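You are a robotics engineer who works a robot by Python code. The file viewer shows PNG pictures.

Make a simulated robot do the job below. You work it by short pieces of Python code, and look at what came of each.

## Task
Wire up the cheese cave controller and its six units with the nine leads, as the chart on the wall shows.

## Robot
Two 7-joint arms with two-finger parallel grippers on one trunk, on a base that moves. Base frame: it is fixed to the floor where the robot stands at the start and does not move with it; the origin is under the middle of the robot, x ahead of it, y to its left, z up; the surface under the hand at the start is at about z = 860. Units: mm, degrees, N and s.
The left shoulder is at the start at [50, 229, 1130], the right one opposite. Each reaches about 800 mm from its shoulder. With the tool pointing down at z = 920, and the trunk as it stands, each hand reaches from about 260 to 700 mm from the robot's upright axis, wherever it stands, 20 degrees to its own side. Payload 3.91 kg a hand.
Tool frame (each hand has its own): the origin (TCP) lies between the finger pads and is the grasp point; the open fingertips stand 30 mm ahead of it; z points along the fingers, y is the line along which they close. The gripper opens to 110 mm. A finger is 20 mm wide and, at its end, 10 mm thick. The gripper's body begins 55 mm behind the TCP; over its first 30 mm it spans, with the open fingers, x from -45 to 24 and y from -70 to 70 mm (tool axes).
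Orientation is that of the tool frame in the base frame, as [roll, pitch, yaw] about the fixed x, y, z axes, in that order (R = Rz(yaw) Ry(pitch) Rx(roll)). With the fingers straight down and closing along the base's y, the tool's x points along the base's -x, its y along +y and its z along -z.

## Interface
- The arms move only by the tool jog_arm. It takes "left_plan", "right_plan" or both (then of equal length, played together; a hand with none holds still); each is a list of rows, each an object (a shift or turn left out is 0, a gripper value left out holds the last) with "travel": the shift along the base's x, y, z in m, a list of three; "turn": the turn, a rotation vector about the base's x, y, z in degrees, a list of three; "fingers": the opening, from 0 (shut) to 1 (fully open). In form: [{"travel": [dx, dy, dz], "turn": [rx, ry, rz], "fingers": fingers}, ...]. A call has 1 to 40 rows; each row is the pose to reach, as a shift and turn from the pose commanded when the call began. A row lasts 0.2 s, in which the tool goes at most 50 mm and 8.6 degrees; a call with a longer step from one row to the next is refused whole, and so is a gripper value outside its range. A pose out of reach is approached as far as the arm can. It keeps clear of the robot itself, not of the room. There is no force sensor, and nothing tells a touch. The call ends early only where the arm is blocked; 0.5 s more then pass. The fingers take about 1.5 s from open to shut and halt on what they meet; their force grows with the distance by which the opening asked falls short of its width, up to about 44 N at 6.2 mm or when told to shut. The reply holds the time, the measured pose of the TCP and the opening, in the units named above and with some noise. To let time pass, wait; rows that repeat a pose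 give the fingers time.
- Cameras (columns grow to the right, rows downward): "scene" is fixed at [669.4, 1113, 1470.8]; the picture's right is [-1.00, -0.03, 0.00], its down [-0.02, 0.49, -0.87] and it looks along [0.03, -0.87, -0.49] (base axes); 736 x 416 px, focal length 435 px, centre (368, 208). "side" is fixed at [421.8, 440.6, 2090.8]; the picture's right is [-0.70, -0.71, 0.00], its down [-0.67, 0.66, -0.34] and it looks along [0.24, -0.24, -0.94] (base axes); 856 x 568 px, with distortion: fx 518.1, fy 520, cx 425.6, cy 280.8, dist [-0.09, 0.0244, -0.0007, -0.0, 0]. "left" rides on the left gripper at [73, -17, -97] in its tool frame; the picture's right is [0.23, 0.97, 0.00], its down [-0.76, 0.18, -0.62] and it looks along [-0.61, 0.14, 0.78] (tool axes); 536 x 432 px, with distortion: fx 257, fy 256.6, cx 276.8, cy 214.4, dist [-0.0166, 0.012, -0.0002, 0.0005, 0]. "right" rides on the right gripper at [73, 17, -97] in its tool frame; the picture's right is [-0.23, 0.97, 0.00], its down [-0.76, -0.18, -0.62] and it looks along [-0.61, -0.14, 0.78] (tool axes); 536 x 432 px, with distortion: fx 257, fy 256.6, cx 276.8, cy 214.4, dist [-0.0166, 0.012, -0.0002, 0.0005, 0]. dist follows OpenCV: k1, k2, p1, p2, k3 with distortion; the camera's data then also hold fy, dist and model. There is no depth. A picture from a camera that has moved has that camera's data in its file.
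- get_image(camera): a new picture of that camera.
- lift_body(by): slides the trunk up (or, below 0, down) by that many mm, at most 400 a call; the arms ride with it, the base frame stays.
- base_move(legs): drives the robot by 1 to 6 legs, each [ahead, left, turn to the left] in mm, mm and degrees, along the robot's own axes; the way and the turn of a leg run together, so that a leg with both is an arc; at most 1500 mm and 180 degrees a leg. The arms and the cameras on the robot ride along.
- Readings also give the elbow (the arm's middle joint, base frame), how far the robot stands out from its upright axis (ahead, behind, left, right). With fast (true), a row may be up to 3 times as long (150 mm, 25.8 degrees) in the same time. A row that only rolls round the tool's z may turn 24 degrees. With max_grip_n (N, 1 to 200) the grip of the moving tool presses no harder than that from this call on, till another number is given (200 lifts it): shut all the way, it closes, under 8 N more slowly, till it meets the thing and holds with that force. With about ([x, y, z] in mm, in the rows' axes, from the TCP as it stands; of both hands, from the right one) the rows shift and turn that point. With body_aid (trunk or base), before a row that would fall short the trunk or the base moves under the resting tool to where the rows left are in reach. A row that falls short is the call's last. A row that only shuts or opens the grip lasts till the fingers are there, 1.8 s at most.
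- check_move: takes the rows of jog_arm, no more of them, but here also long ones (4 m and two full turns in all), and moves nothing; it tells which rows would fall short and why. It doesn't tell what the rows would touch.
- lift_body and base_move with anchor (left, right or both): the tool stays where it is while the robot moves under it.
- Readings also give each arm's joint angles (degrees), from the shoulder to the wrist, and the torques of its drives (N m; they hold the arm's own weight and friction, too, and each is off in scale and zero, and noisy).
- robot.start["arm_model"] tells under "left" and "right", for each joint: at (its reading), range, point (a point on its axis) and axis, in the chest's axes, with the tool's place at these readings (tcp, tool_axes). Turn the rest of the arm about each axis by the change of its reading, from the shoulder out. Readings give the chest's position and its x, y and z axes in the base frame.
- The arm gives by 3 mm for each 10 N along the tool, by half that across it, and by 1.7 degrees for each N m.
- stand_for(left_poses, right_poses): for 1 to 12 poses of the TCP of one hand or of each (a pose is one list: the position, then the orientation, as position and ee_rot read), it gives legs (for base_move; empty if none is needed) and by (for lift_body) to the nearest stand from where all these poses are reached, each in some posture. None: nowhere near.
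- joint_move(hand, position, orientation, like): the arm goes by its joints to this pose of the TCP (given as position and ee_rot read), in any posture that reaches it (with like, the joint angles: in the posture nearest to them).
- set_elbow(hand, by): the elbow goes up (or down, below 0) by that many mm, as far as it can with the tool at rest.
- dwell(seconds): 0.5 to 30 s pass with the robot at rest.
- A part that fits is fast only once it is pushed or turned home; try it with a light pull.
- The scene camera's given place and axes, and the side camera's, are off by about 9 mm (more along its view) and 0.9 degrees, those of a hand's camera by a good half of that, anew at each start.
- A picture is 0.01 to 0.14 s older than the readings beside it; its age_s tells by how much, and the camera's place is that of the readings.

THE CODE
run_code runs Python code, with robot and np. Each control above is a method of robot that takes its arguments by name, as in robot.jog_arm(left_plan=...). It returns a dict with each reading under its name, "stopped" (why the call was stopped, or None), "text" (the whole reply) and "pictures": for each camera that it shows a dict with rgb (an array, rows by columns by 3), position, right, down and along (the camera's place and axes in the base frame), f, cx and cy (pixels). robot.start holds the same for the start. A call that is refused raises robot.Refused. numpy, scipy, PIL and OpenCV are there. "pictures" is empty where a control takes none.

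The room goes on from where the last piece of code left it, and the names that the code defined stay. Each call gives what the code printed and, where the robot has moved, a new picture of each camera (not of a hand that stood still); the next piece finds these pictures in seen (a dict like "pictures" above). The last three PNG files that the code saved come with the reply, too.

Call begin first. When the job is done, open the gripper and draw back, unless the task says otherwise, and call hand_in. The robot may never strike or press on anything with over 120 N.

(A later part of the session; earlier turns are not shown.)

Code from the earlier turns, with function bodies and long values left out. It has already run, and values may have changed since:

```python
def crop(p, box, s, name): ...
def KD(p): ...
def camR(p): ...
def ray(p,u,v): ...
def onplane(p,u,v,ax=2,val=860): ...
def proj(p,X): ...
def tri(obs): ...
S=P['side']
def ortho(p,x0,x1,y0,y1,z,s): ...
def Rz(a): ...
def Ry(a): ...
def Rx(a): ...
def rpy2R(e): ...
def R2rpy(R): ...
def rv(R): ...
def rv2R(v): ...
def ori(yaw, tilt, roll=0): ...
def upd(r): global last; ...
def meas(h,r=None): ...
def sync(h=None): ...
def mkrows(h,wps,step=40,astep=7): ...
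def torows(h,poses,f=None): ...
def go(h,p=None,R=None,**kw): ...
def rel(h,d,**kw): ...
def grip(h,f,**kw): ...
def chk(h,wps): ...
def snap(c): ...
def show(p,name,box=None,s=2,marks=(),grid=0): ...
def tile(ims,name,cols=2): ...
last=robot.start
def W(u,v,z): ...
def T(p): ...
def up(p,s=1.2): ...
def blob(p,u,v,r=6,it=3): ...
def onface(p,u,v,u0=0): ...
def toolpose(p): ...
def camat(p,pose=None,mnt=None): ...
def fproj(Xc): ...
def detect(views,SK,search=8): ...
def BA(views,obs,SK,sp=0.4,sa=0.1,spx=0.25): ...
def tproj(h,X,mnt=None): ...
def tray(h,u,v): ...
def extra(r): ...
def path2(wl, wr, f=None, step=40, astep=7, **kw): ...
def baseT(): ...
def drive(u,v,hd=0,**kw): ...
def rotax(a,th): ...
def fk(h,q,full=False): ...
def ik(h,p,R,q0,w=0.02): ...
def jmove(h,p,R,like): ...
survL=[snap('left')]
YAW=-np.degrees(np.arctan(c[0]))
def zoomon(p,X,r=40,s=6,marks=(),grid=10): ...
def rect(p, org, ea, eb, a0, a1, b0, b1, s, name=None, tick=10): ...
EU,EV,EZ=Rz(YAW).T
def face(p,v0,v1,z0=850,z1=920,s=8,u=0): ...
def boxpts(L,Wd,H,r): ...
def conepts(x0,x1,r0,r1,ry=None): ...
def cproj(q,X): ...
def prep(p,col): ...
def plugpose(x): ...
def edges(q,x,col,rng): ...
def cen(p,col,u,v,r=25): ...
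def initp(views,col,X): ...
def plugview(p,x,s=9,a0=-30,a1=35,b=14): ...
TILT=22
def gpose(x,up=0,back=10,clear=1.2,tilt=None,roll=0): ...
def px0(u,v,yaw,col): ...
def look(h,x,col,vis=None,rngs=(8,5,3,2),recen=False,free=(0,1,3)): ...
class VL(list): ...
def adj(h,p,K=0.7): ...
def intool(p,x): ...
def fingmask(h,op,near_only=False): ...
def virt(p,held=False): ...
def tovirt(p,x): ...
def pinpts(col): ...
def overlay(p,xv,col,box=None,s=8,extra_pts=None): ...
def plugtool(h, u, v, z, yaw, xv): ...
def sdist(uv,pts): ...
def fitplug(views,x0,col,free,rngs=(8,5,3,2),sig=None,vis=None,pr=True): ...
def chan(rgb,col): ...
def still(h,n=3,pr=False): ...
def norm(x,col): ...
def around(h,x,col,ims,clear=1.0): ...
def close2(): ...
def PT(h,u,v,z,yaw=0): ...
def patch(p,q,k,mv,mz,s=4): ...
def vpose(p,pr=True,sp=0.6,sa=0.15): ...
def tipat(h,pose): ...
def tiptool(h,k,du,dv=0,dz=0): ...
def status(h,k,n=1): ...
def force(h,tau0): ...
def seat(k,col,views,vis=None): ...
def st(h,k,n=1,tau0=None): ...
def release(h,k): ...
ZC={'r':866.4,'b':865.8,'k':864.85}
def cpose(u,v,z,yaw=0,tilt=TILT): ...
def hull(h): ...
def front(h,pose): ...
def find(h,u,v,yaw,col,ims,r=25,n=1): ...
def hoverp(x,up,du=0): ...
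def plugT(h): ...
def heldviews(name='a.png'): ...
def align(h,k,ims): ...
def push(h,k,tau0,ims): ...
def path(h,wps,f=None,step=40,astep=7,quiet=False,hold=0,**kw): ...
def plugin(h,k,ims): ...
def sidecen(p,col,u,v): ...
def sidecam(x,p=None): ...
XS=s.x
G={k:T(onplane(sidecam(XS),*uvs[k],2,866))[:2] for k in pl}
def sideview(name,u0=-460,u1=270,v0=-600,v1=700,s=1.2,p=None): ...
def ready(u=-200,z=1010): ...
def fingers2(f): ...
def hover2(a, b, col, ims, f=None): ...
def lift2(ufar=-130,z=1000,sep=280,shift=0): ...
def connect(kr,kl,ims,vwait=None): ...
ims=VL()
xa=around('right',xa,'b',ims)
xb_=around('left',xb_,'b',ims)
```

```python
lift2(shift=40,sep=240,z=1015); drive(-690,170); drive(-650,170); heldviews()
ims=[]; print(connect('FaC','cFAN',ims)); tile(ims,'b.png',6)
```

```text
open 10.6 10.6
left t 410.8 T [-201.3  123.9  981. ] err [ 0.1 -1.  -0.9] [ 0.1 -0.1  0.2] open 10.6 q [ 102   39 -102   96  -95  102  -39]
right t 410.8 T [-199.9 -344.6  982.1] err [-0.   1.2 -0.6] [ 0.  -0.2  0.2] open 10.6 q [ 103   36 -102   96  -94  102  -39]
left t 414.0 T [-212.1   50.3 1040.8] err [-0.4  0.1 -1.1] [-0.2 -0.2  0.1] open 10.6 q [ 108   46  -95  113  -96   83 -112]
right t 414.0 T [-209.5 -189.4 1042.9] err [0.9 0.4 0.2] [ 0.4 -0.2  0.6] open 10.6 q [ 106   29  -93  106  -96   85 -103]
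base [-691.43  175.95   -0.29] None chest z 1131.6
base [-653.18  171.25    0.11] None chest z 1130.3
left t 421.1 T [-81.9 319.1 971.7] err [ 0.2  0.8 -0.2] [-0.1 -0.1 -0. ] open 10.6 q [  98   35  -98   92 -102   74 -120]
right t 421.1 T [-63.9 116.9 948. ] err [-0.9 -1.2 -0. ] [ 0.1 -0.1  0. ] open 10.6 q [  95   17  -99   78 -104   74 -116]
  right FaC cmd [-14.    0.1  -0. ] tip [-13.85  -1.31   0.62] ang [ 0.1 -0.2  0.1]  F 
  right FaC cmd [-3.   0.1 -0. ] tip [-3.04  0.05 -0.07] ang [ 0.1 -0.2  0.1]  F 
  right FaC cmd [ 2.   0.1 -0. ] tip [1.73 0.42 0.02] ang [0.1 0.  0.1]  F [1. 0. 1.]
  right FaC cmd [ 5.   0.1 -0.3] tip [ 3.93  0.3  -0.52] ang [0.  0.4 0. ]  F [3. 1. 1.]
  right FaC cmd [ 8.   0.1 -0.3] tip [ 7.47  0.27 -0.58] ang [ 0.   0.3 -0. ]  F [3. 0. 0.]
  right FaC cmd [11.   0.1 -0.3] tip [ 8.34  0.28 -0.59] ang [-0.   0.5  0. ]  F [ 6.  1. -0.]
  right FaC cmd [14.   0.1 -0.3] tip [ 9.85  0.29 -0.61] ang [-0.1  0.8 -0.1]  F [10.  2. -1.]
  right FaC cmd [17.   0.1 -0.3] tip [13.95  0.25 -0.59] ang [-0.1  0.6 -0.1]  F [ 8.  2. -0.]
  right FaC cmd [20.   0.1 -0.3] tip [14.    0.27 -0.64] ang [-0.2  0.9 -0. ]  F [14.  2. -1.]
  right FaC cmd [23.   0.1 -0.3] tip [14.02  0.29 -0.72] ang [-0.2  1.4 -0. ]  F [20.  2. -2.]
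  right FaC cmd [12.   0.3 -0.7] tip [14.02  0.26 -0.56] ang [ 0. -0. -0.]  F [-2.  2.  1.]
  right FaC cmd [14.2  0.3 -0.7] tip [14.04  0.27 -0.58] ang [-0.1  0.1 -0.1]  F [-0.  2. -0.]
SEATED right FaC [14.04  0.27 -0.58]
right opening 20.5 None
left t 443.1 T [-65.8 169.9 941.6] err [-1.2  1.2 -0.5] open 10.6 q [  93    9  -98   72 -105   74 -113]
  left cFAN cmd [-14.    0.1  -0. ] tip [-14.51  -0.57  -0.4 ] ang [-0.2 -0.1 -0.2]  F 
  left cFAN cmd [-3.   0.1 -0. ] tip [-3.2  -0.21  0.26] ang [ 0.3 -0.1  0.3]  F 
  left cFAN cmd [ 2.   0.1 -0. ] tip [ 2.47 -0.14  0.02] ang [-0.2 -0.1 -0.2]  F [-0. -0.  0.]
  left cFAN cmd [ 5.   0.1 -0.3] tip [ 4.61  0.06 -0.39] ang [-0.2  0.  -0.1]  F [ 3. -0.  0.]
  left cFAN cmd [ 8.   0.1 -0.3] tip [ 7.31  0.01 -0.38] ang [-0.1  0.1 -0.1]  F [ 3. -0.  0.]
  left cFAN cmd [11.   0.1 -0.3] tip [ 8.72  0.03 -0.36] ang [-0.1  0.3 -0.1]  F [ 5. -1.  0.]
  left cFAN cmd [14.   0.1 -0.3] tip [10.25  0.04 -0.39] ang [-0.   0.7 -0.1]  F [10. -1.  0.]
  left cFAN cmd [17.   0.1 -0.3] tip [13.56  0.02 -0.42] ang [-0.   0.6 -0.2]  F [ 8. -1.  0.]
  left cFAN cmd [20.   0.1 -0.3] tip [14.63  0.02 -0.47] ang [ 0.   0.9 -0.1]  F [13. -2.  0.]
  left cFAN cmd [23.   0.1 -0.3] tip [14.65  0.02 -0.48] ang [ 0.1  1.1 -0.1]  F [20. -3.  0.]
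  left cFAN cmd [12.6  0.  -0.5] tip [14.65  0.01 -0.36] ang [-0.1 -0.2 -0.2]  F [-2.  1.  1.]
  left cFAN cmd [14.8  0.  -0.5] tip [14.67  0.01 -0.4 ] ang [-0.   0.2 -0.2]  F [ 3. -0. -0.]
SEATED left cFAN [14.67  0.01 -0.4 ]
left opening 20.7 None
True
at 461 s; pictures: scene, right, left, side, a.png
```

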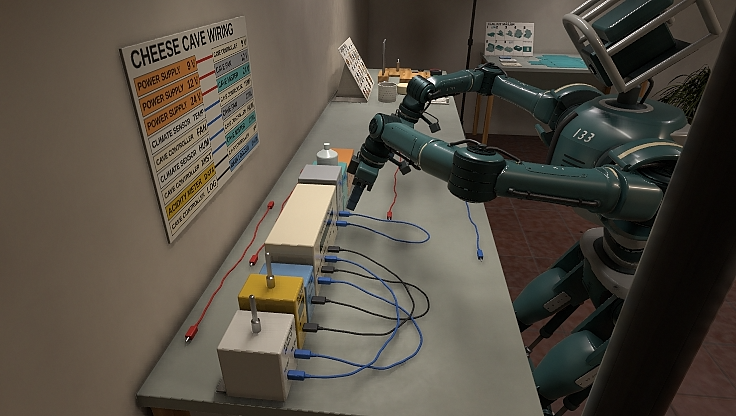

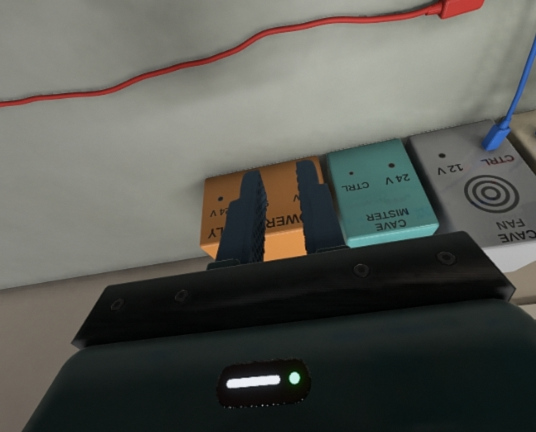

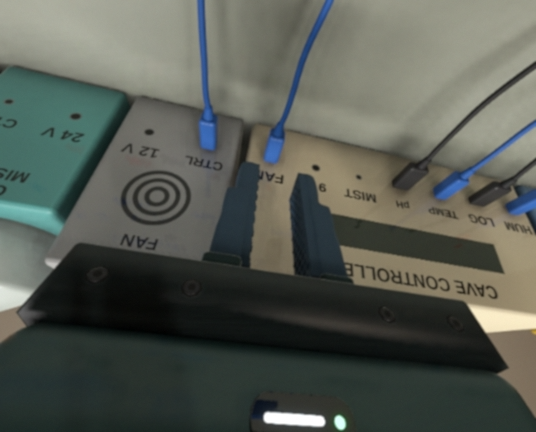

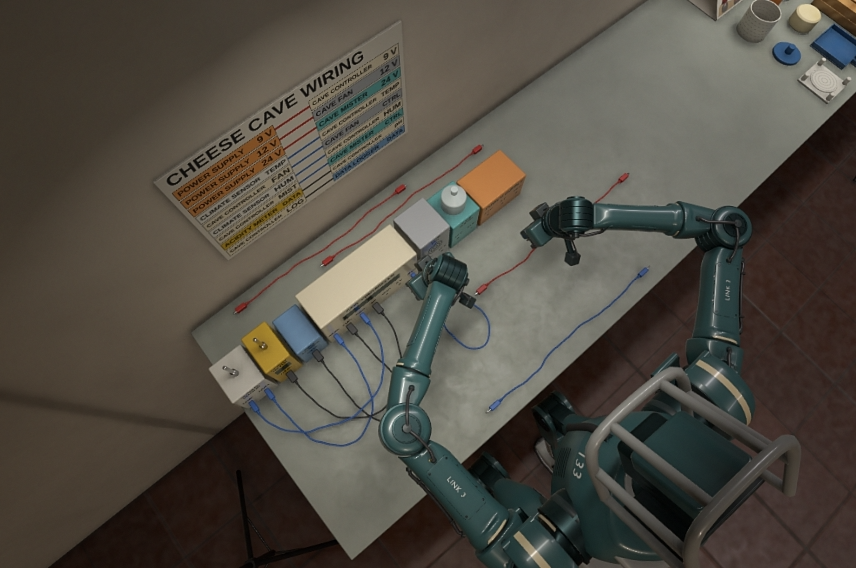

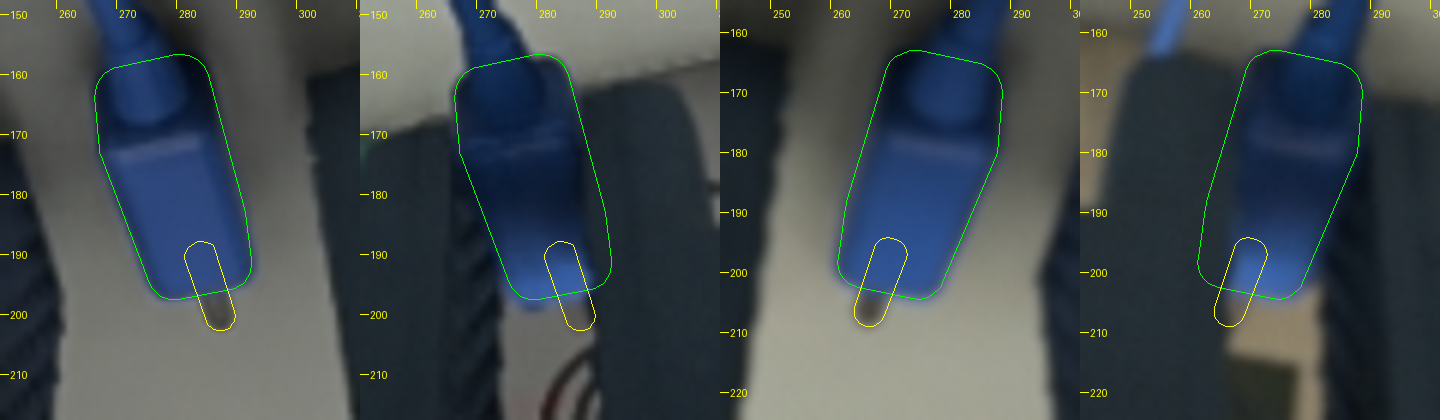

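```python
path('left',[(W(-130,220,1010),ori(YAW,TILT))],quiet=True)
ready(); ps=snap('side'); sideview('a.png',p=ps)
def sideplug(ps,col,u,v):
    q=sidecam(XS,ps); return T(onplane(q,*sidecen(ps,col,*proj(q,W(u,v,866))[0]),2,866))[:2]
ra=sideplug(ps,'r',-145,-455); rb=sideplug(ps,'r',-135,57); print(ra,rb)
drive(-670,-195)
ims=VL(); xa,xb_=hover2((*ra,-90),(*rb,90),'r',ims); tile(ims,'b.png')
```

```text
left t 463.7 T [-200.2  384.5 1010.2] err [-0.1  1.3  0.2] [ 0.   0.1 -0.2] open 20.7 q [ 104   57  -96  121 -100   82 -115]
right t 463.7 T [-199.7  -47.2 1010.1] err [ 0.2 -0.4  0.1] [-0.1  0.2 -0.2] open 20.5 q [ 104   56  -95  121 -100   82 -114]
[-145.35 -456.79] [-131.58   52.51]
base [-672.61 -194.46    0.11] None chest z 1132.0
left t 471.6 T [-133.3   40.8  942. ] err [-1.7  0.4 -1.8] [ 0.   0.1 -0.1] open 29.5 q [  95   31 -100   79  -99   99  -43]
right t 471.6 T [-146.1 -445.1  942.3] err [-0.8 -0.2 -1.5] [-0.2 -0.1  0.1] open 29.7 q [  97   34 -104   84  -98   98  -42]
fit [-145.93 -455.56  866.4 ] yaw -89.2 [0. 0.]  n [61] medres 0.11
fit [-131.95   56.75  866.4 ] yaw 90.8 [0. 0.]  n [59] medres 0.1
at 473 s; pictures: scene, right, left, side, a.png, b.png
```

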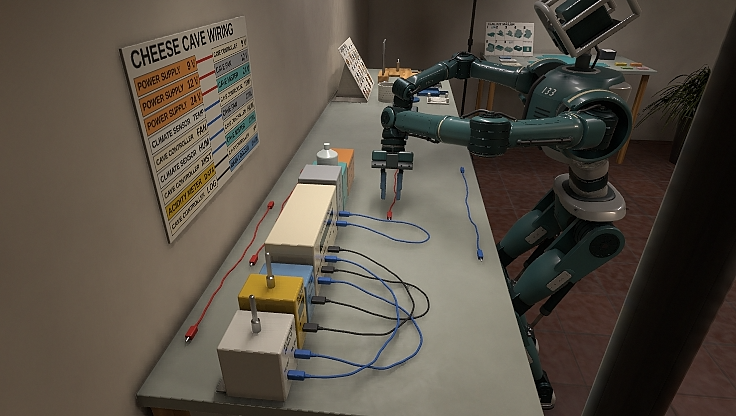

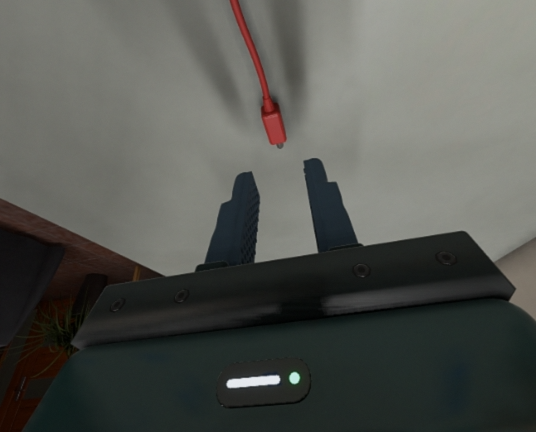

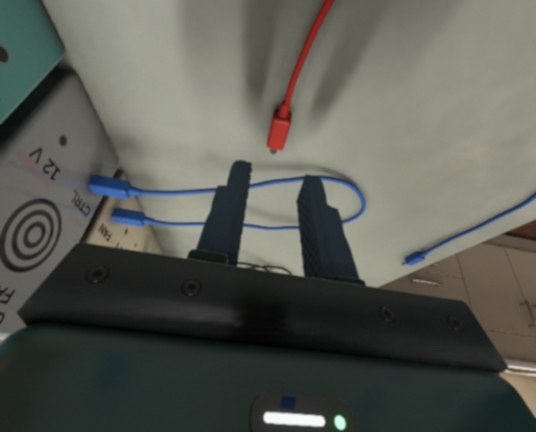

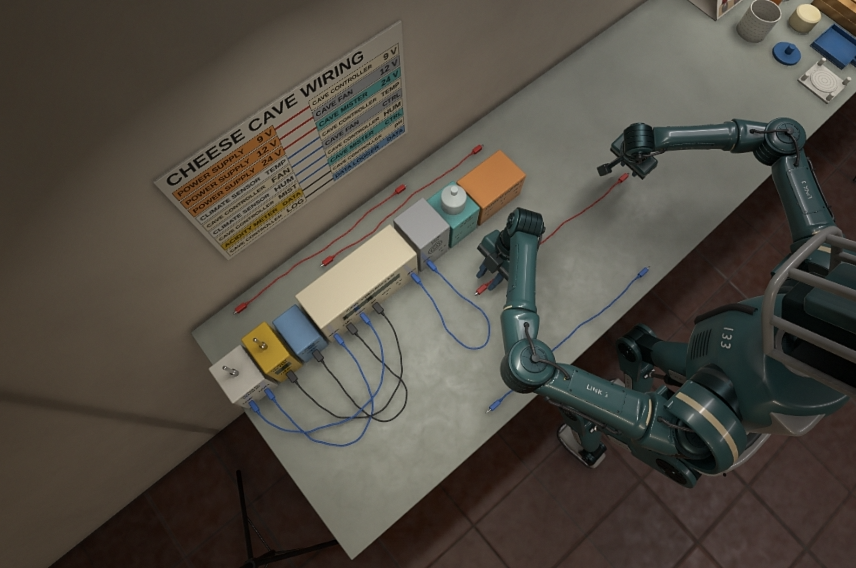

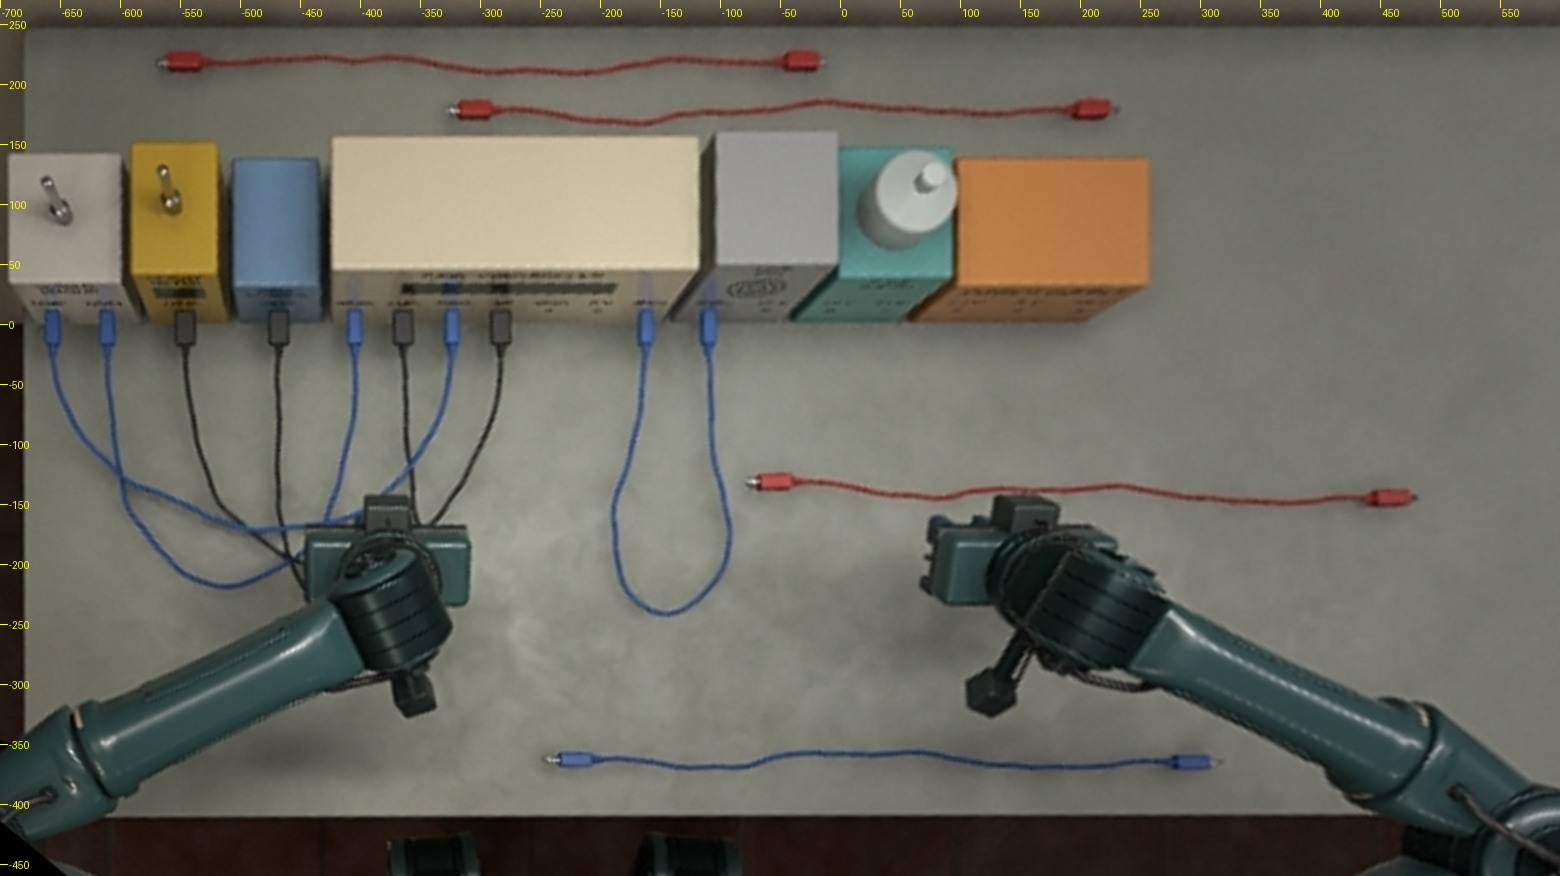

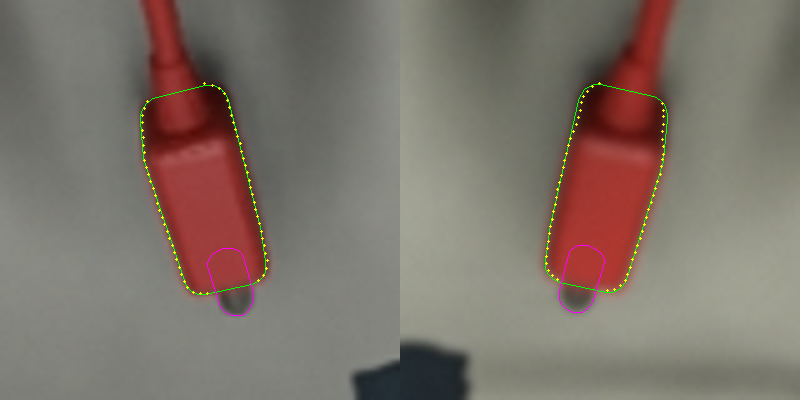

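```python
ZC['r']=866.7
ims=VL(); xa=around('right',xa,'r',ims); xb_=around('left',xb_,'r',ims); tile(ims,'b.png',4)
lift2(shift=40,sep=240,z=1005); drive(-668,-100); heldviews()
```

```text
fit [-146.07 -454.97  866.7 ] yaw -89.5 [0. 0.]  n [62] medres 0.14
 correct 2.41 [ 11.79  -0.05 -28.26  -0.1 ]
fit [-145.58 -455.72  866.7 ] yaw -89.7 [0. 0.]  n [62] medres 0.21
right corner above table 1.14 xv [ 12.93   0.01 -27.    -0.12  -0.01   0.37]
fit [-132.36   56.73  866.7 ] yaw 91.2 [0. 0.]  n [63] medres 0.18
 correct 0.1 [ 10.66  -0.62 -25.95   0.19]
fit [-132.38   56.88  866.7 ] yaw 91.3 [0. 0.]  n [63] medres 0.33
left corner above table 0.99 xv [ 13.05   0.24 -26.83  -0.    -0.1    0.08]
open 11.7 11.6
left t 487.4 T [-133.1   33.1  981. ] err [ 0.1 -0.8 -0.8] [ 0.4 -0.1 -0.1] open 11.7 q [ 98  31 -98  81 -98 102 -47]
right t 487.4 T [-147.5 -433.1  982.5] err [-0.8 -0.2  0.5] [-0.1 -0.2 -0. ] open 11.6 q [ 100   34 -101   86  -97  101  -45]
left t 490.5 T [-151.8  -41.  1032.2] err [ 0.  -1.6  0.4] [-0.1 -0.4 -0. ] open 11.7 q [ 103   40  -93  102  -99   83 -116]
right t 490.5 T [-151.5 -277.5 1032.7] err [0.4 1.9 0.7] [ 0.2 -0.2  0.1] open 11.6 q [ 105   28  -95   98  -98   82 -110]
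base [-670.6  -100.36    0.21] None chest z 1133.4
at 492 s; pictures: scene, right, left, side, b.png, a.png
```

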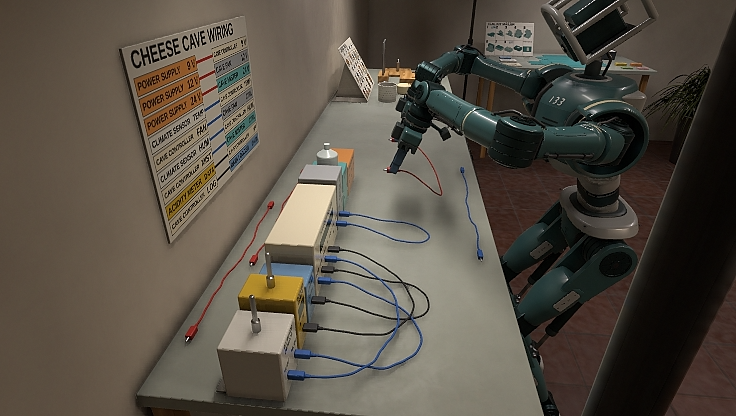

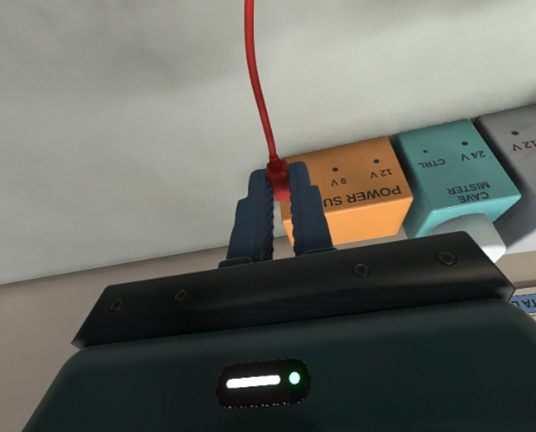

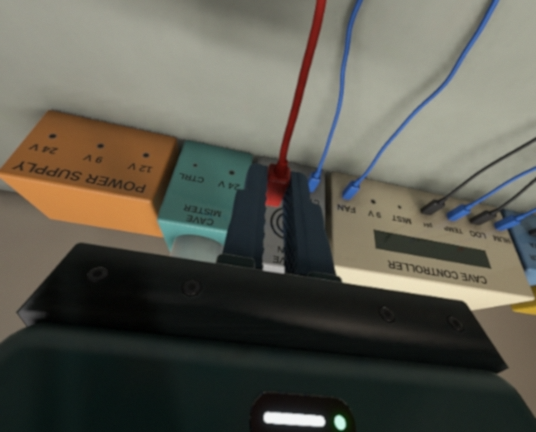

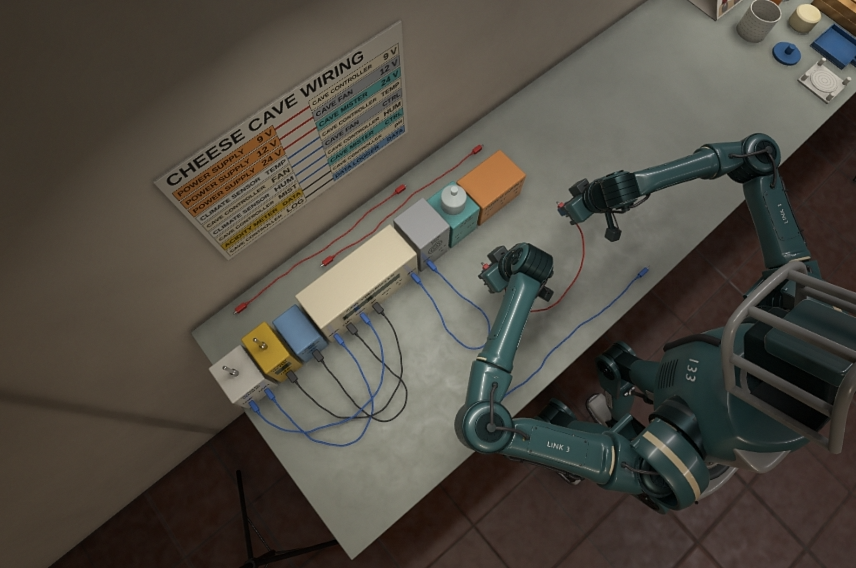

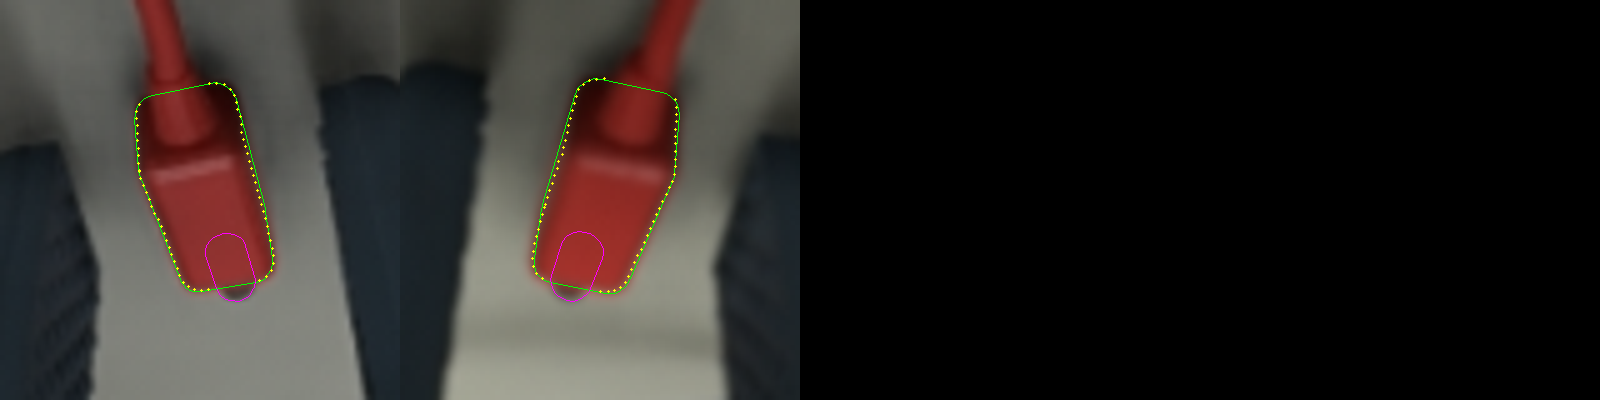

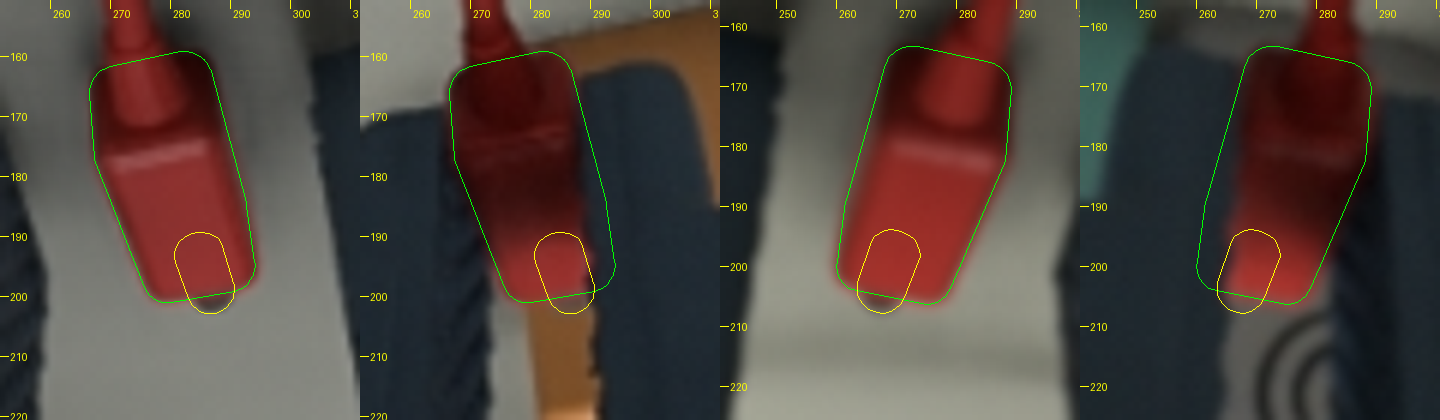

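```python
ims=[]; print(connect('PS24','Mi24',ims,vwait=30)); tile(ims,'b.png',6)
```

```text
left t 494.5 T [-83.1  30.1 972.1] err [-0.   0.1  0.3] [-0.  -0.1  0.1] open 11.7 q [  96   30  -96   86 -104   75 -122]
right t 494.5 T [ -60.3 -181.9  947.9] err [ 1.1 -0.4  0.2] [ 0.2 -0.  -0. ] open 11.6 q [  94   20  -99   75 -103   72 -121]
  right PS24 cmd [-14.    0.1  -0. ] tip [-13.53  -0.14   0.2 ] ang [ 0.1 -0.1  0.1]  F 
  right PS24 cmd [-3.   0.1 -0. ] tip [-2.92  0.63  0.46] ang [ 0.1 -0.1 -0. ]  F 
  right PS24 cmd [-3.   0.1 -0. ] tip [-2.31  0.07  0.18] ang [ 0.1 -0.  -0. ]  F 
  right PS24 cmd [ 2.   0.1 -0. ] tip [1.14 0.18 0.04] ang [ 0.1  0.1 -0.1]  F [ 1. -0.  1.]
  right PS24 cmd [ 5.   0.1 -0.3] tip [2.94 0.21 0.06] ang [ 0.   0.3 -0.2]  F [ 4.  1. -0.]
  right PS24 cmd [ 8.   0.1 -0.3] tip [ 4.39  0.24 -0.04] ang [ 0.1  0.4 -0.1]  F [ 7. -0. -1.]
  right PS24 cmd [11.   0.1 -0.3] tip [ 6.14  0.32 -0.19] ang [ 0.1  0.7 -0. ]  F [11.  0. -1.]
  right PS24 cmd [14.   0.1 -0.3] tip [ 9.92  0.23 -0.08] ang [ 0.   0.5 -0.1]  F [ 9.  0. -1.]
  right PS24 cmd [17.   0.1 -0.3] tip [ 9.93  0.24 -0.2 ] ang [-0.   0.9 -0.1]  F [16.  1. -1.]
  right PS24 cmd [ 7.9  0.2 -0.2] tip [10.02  0.25 -0.08] ang [ 0.2 -0.4  0. ]  F [-4. -1.  0.]
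  right PS24 cmd [10.1  0.2 -0.2] tip [ 9.89  0.2  -0.03] ang [-0.4  0.1 -0. ]  F [ 1. -0. -0.]
SEATED right PS24 [ 9.89  0.2  -0.03]
right opening 21.7 None
left t 512.7 T [-62.4  18.9 942.6] err [-0.9 -0.3  0.3] open 11.7 q [  92   25  -96   78 -105   72 -124]
  left Mi24 cmd [-14.    0.1  -0. ] tip [-13.91   1.45   0.16] ang [-0.   0.1  0.1]  F 
  left Mi24 cmd [-3.   0.1 -0. ] tip [-2.81  0.13  0.4 ] ang [ 0.  -0.3  0.1]  F 
  left Mi24 cmd [ 2.   0.1 -0. ] tip [ 1.79  0.09 -0.36] ang [0.  0.3 0.1]  F [ 0. -1.  1.]
  left Mi24 cmd [ 5.   0.1 -0.3] tip [ 3.56  0.08 -0.37] ang [0.1 0.4 0. ]  F [ 3. -1. -0.]
  left Mi24 cmd [ 8.   0.1 -0.3] tip [ 5.45  0.08 -0.4 ] ang [0.2 0.7 0.2]  F [ 7. -3. -1.]
  left Mi24 cmd [11.   0.1 -0.3] tip [ 6.55  0.06 -0.43] ang [0.2 1.  0.2]  F [10. -2. -0.]
  left Mi24 cmd [14.   0.1 -0.3] tip [10.22  0.08 -0.48] ang [0.2 0.8 0.1]  F [ 9. -3. -0.]
  left Mi24 cmd [17.   0.1 -0.3] tip [10.79  0.08 -0.53] ang [0.2 1.1 0.1]  F [14. -3. -0.]
  left Mi24 cmd [20.   0.1 -0.3] tip [10.77  0.08 -0.59] ang [0.4 1.6 0.2]  F [21. -4. -1.]
  left Mi24 cmd [ 8.8  0.1 -0.6] tip [10.83  0.06 -0.4 ] ang [ 0.1 -0.2  0.2]  F [-4. -2.  0.]
  left Mi24 cmd [11.   0.1 -0.6] tip [10.83  0.07 -0.46] ang [0.2 0.4 0.2]  F [ 3. -3. -0.]
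SEATED left Mi24 [10.83  0.07 -0.46]
left opening 21.8 None
True
at 529 s; pictures: scene, right, left, side
```

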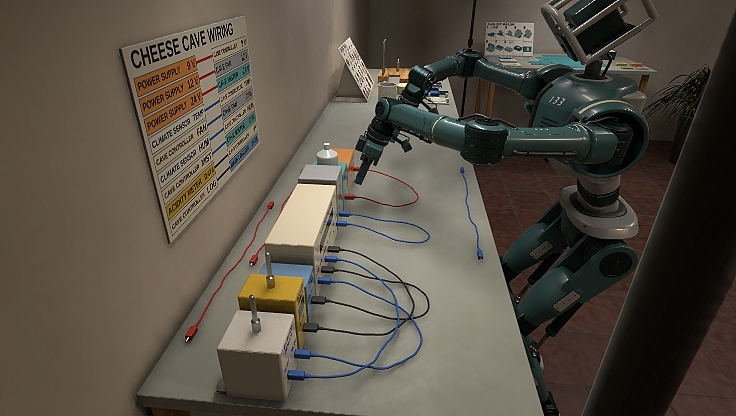

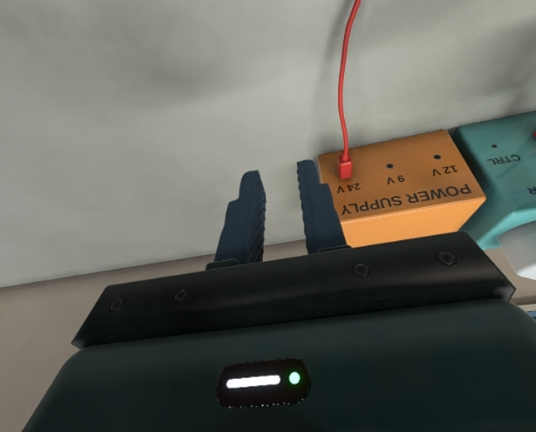

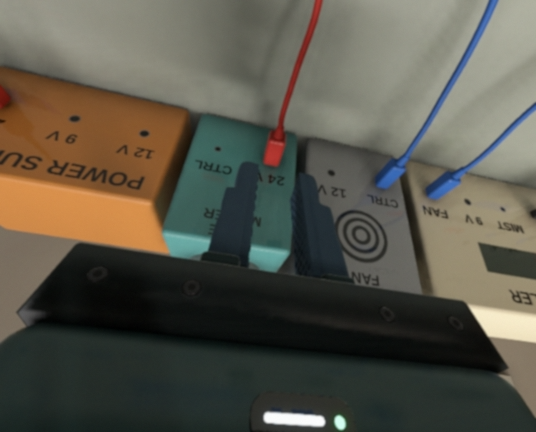

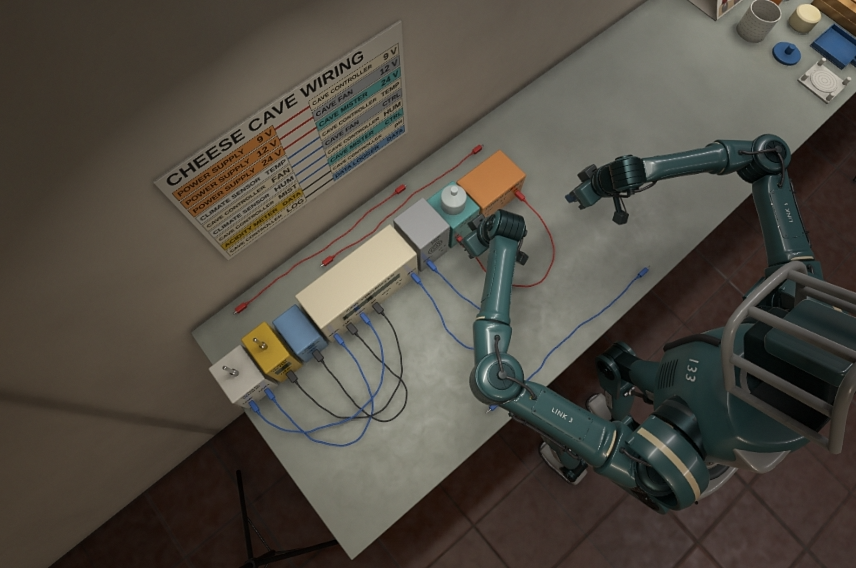

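```python
ready(); drive(-790,-35)
ims=VL(); xa,xb_=hover2((*G['b4a'],-90),(*G['b4b'],90),'b',ims)
xa=around('right',xa,'b',ims); xb_=around('left',xb_,'b',ims); tile(ims,'b.png',4)
```

```text
left t 530.3 T [-199.7  115.6 1010.5] err [0.4 0.7 0.5] [ 0.2  0.2 -0.1] open 21.8 q [ 102   55  -94  117 -101   82 -117]
right t 530.3 T [-198.7 -313.8 1009.7] err [ 1.4  1.2 -0.3] [-0.4  0.1  0.1] open 21.7 q [ 105   54  -97  117 -100   81 -116]
base [-788.69  -33.95    0.01] None chest z 1132.1
left t 535.8 T [-361.8  206.6  942.5] err [ 1.  -1.5 -1.3] [-0.2  0.2  0.2] open 28.0 q [ 101   43 -106  109  -94   99  -25]
right t 535.8 T [-362.8 -279.1  942.1] err [ 2.6 -0.2 -1.7] [-0.1 -0.1 -0.1] open 27.7 q [ 101   45 -106  110  -95  100  -26]
fit [-364.63 -290.74  866.2 ] yaw -90.1 [0. 0.]  n [56] medres 0.24
fit [-362.47  220.75  866.2 ] yaw 89.9 [0. 0.]  n [56] medres 0.1
fit [-366.13 -289.83  866.2 ] yaw -90.3 [0. 0.]  n [58] medres 0.18
fit [-365.71 -291.8   866.2 ] yaw -90.2 [0. 0.]  n [57] medres 0.15
right corner above table 1.27 xv [ 13.48  -0.13 -27.64  -0.09   0.06  -0.1 ]
fit [-362.05  221.2   866.2 ] yaw 90.1 [0. 0.]  n [58] medres 0.19
 correct 1.76 [ 12.22  -0.71 -28.13  -0.27]
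fit [-361.84  220.76  866.2 ] yaw 89.9 [0. 0.]  n [60] medres 0.15
left corner above table 1.72 xv [ 12.11   0.31 -28.09   0.33   0.04   0.19]
at 547 s; pictures: scene, right, left, side, b.png
```

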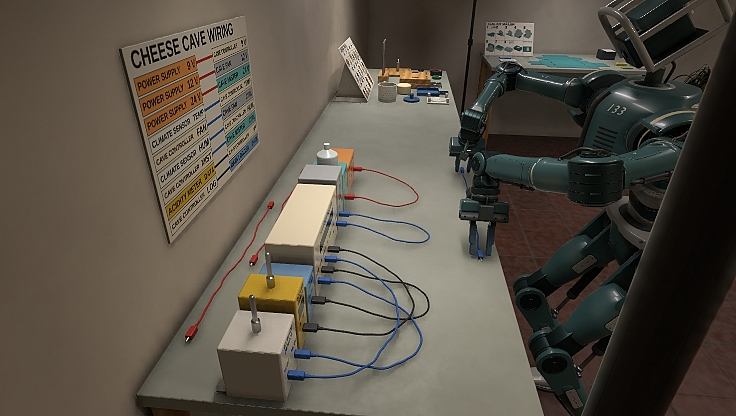

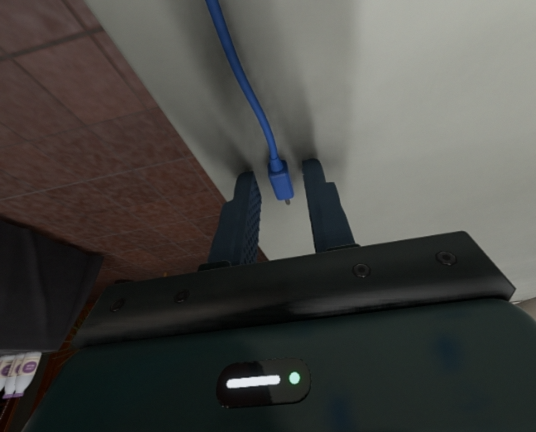

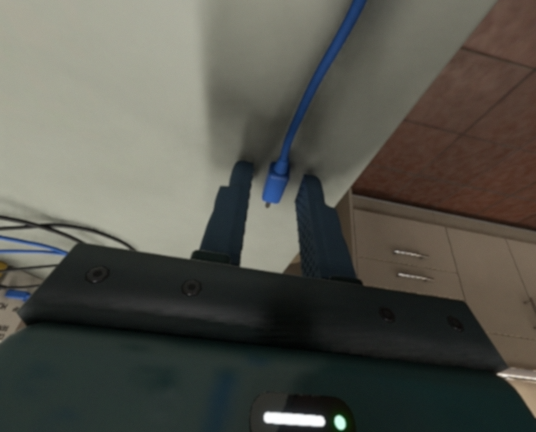

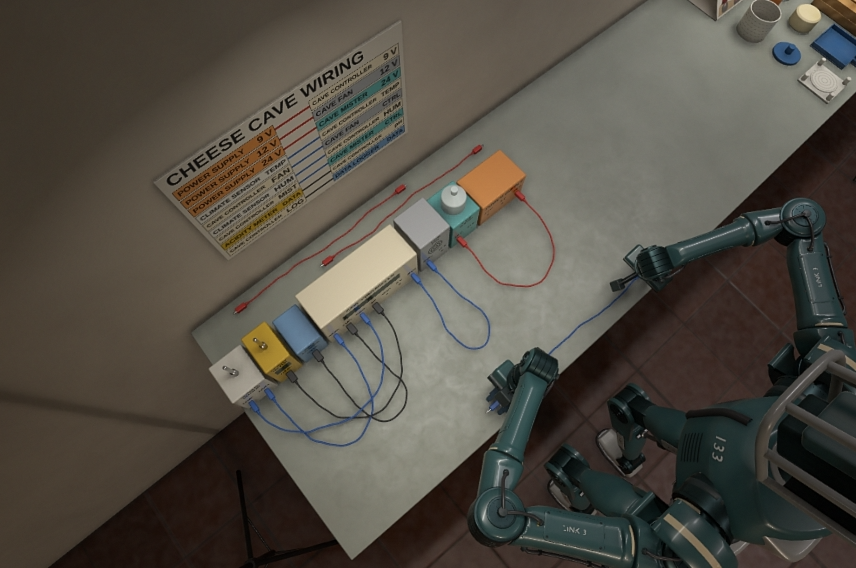

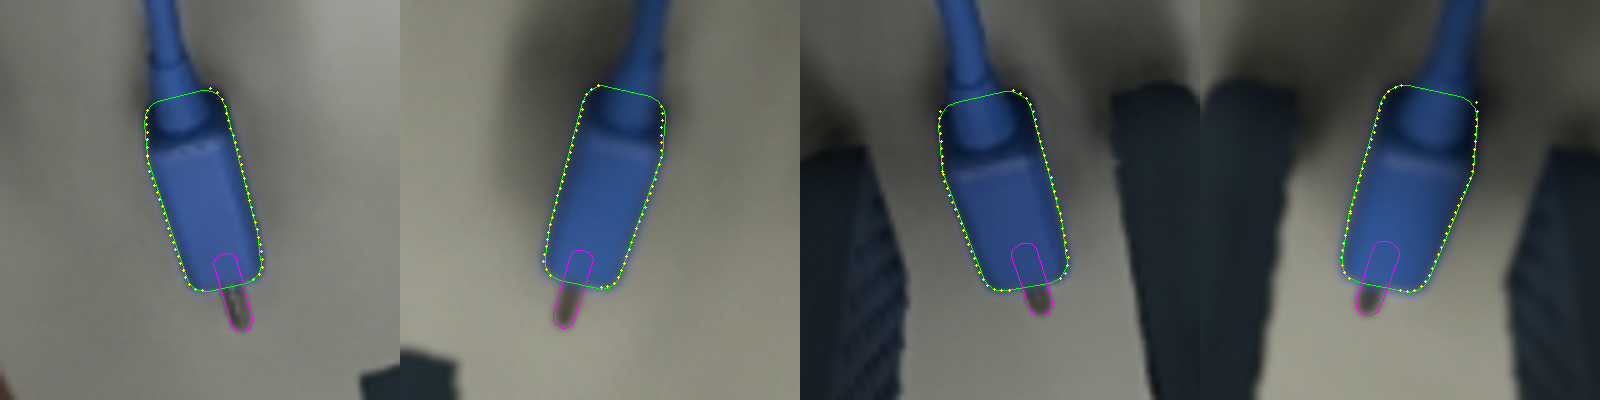

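```python
lift2(shift=0,sep=280,z=1020)
path2([PT('left',-265,105,1020)],[PT('right',-265,-175,1020)])
drive(-790,110); drive(-652,110); heldviews()
ims=[]; print(connect('MiC','cMIST',ims)); tile(ims,'b.png',6)
```

```text
open 11.0 10.9
left t 549.3 T [-362.7  196.9  981.8] err [-0.2 -1.8 -1.3] [-0.1  0.1  0.2] open 11.0 q [ 106   43 -105  111  -90  102  -29]
right t 549.3 T [-366.3 -268.8  982.6] err [ 0.4 -0.5 -0. ] [ 0.2  0.1 -0.2] open 10.9 q [ 106   44 -105  112  -91  102  -30]
left t 553.0 T [-213.   104.  1047.3] err [-0.9 -0.5 -0.8] [ 0.2 -0.3 -0. ] open 11.0 q [ 105   31  -96   86  -96   80 -124]
right t 553.0 T [-211.7 -177.  1046.9] err [ 1.6 -1.6 -0.7] [ 0.   0.2 -0.3] open 10.9 q [ 104   32  -95   86  -96   81 -125]
left t 553.8 T [-277.   104.2 1046.4] err [ 0.  -0.8 -1.7] [ 0.1 -0.1  0. ] open 11.0 q [ 107   37  -96  103  -96   83 -114]
right t 553.8 T [-277.8 -175.2 1047.2] err [ 0.7 -0.3 -0.4] [ 0.   0.1 -0.3] open 10.9 q [ 108   38  -96  103  -95   83 -115]
base [-798.63  112.02    0.11] None chest z 1134.0
base [-647.95  108.26   -0.39] None chest z 1131.8
left t 560.1 T [-82.4 246.9 973.7] err [-0.3 -0.4  0.6] [ 0.1 -0.  -0.1] open 11.0 q [  99   33  -99   92 -102   74 -119]
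right t 560.1 T [-65.2 -22.3 947.9] err [ 1.   2.4 -0.2] [-0.1 -0.1 -0. ] open 10.9 q [  96   30 -100   87 -104   71 -119]
  right MiC cmd [-14.    0.1  -0. ] tip [-14.68   0.17  -0.89] ang [-0.1 -0.2 -0.1]  F 
  right MiC cmd [-3.   0.1 -0. ] tip [-3.76  0.87 -0.19] ang [-0.1 -0.1 -0.1]  F 
  right MiC cmd [-3.   0.1 -0. ] tip [-3.07  0.23 -0.07] ang [-0.2 -0.2 -0.1]  F 
  right MiC cmd [ 2.   0.1 -0. ] tip [ 2.26  0.37 -0.52] ang [0.1 0.3 0.1]  F [-0. -0.  0.]
  right MiC cmd [ 5.   0.1 -0.3] tip [ 4.5   0.29 -0.38] ang [0.  0.4 0. ]  F [ 3.  1. -0.]
  right MiC cmd [ 8.   0.1 -0.3] tip [ 7.92  0.26 -0.39] ang [ 0.   0.5 -0.1]  F [ 3.  1. -0.]
  right MiC cmd [11.   0.1 -0.3] tip [ 8.93  0.25 -0.39] ang [-0.   0.7  0. ]  F [ 6.  1. -1.]
  right MiC cmd [14.   0.1 -0.3] tip [10.04  0.26 -0.43] ang [0.  1.  0.1]  F [10. -0. -1.]
  right MiC cmd [17.   0.1 -0.3] tip [13.98  0.29 -0.47] ang [0.  0.8 0. ]  F [ 8.  0. -1.]
  right MiC cmd [20.   0.1 -0.3] tip [14.5   0.25 -0.48] ang [0.  1.  0.1]  F [11.  0. -1.]
  right MiC cmd [23.   0.1 -0.3] tip [14.52  0.25 -0.57] ang [-0.1  1.5  0. ]  F [20.  1. -2.]
  right MiC cmd [12.5  0.2 -0.6] tip [14.52  0.26 -0.41] ang [ 0.1  0.1 -0. ]  F [-2.  1.  0.]
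  right MiC cmd [14.7  0.2 -0.6] tip [14.56  0.27 -0.43] ang [0.  0.4 0. ]  F [ 2.  1. -0.]
SEATED right MiC [14.56  0.27 -0.43]
right opening 20.6 None
left t 580.9 T [-64.5 247.5 944.2] err [0.2 0.2 0.8] open 11.0 q [  95   31 -100   87 -104   71 -121]
  left cMIST cmd [-14.    0.1  -0. ] tip [-14.15   0.19   1.18] ang [ 0.1  0.  -0.1]  F 
  left cMIST cmd [-3.   0.1 -0. ] tip [-2.81 -0.49 -0.14] ang [0.2 0.  0. ]  F 
  left cMIST cmd [-3.   0.1 -0. ] tip [-2.78 -0.27  0.03] ang [0.2 0.  0. ]  F 
  left cMIST cmd [ 2.   0.1 -0. ] tip [ 2.25  0.08 -0.31] ang [ 0.1  0.2 -0.1]  F [0. 1. 1.]
  left cMIST cmd [ 5.   0.1 -0.3] tip [ 4.43  0.02 -0.33] ang [ 0.1  0.3 -0. ]  F [3. 1. 0.]
  left cMIST cmd [ 8.   0.1 -0.3] tip [ 7.32  0.06 -0.28] ang [-0.2 -0.1  0. ]  F [3. 1. 1.]
  left cMIST cmd [11.   0.1 -0.3] tip [ 8.53  0.05 -0.32] ang [-0.1  0.2  0.1]  F [6. 1. 1.]
  left cMIST cmd [14.   0.1 -0.3] tip [ 9.76  0.05 -0.32] ang [-0.1  0.4  0.1]  F [10.  1.  0.]
  left cMIST cmd [17.   0.1 -0.3] tip [13.83  0.03 -0.33] ang [-0.1  0.3  0. ]  F [8. 1. 1.]
  left cMIST cmd [20.   0.1 -0.3] tip [14.21  0.05 -0.34] ang [-0.1  0.6  0. ]  F [14.  1.  1.]
  left cMIST cmd [23.   0.1 -0.3] tip [14.22  0.05 -0.4 ] ang [-0.1  1.   0. ]  F [19.  1.  1.]
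  left cMIST cmd [12.2  0.  -0.4] tip [14.3   0.02 -0.28] ang [-0.1 -0.4  0.1]  F [-2.  1.  0.]
  left cMIST cmd [14.4  0.  -0.4] tip [14.33  0.03 -0.3 ] ang [-0.1 -0.3  0.2]  F [0. 0. 0.]
SEATED left cMIST [14.33  0.03 -0.3 ]
left opening 20.8 None
True
at 600 s; pictures: scene, right, left, side, a.png
```

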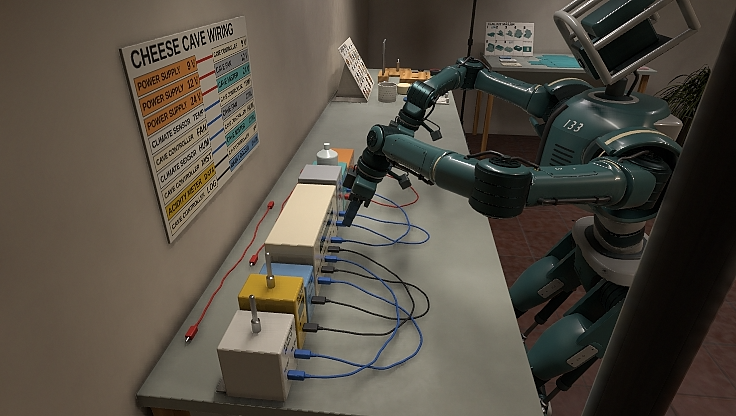

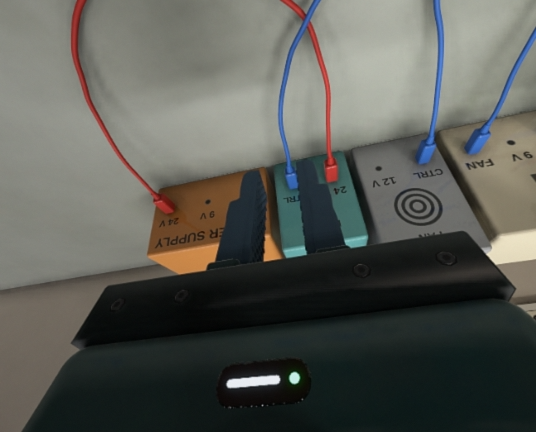

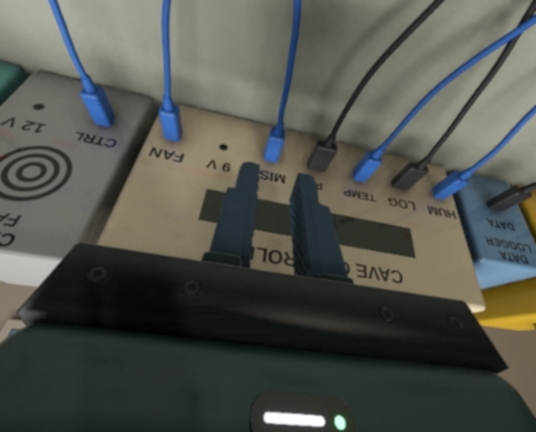

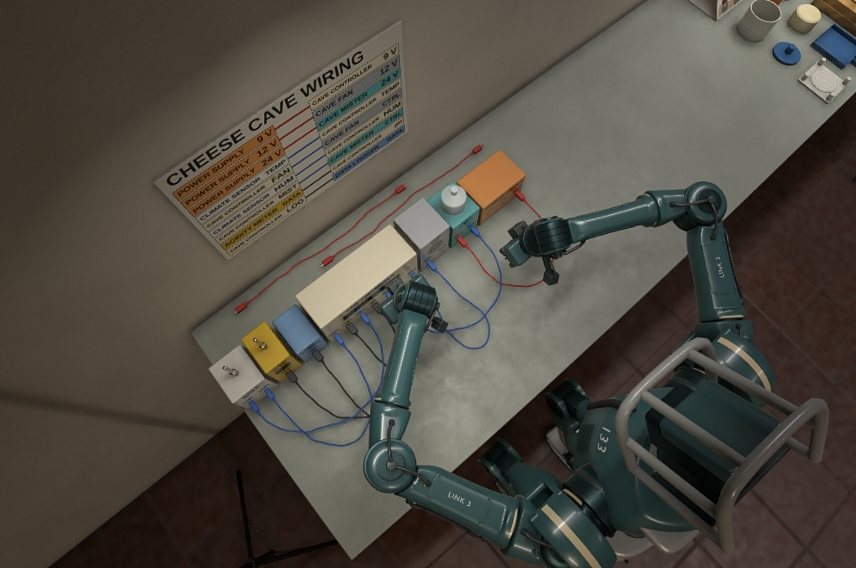

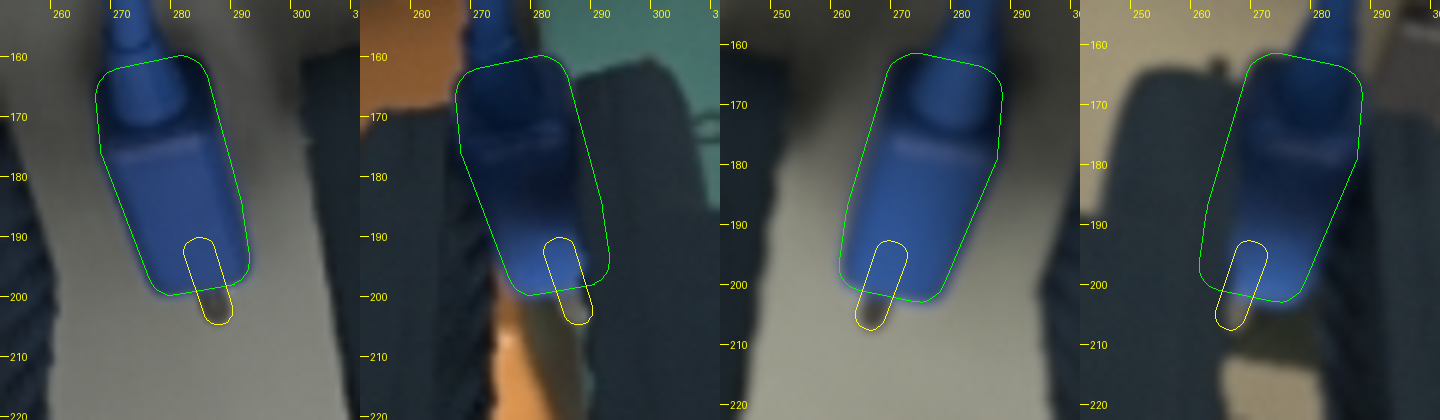

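```python
path('left',[(W(-130,280,1020),ori(YAW,TILT))],quiet=True)
ready(-200,1060)
pa=still('left',2); pb=still('right',2)
qs=sidecam(XS); qs['cam']='side'
def onu(q,u,v,u0=0): return T(onface(q,u,v,u0)).round(1)
show(S,'a.png',(190,135,540,415),5,grid=10)
tile([rect(survL[0],W(0,0,0),-EV,EZ,-700,-380,850,1100,2.5,tick=20),rect(pa,W(0,0,0),-EV,EZ,-460,-140,850,1100,2.5,tick=20),rect(pb,W(0,0,0),-EV,EZ,-160,220,850,1100,2.5,tick=20),rect(qs,W(0,0,0),-EV,EZ,-160,220,850,1100,2.5,tick=20)],'b.png',2)
```

```text
left t 601.6 T [-199.5  323.  1060.1] err [0.5 0.4 0.1] [-0.2 -0.5 -0.1] open 20.8 q [ 111   56  -94  120  -93   86 -116]
right t 601.6 T [-200.1 -106.4 1059.6] err [-0.   1.  -0.4] [0.4 0.1 0.2] open 20.6 q [ 112   56  -94  119  -92   86 -116]
at 604 s; pictures: scene, right, left, side, a.png, b.png
```

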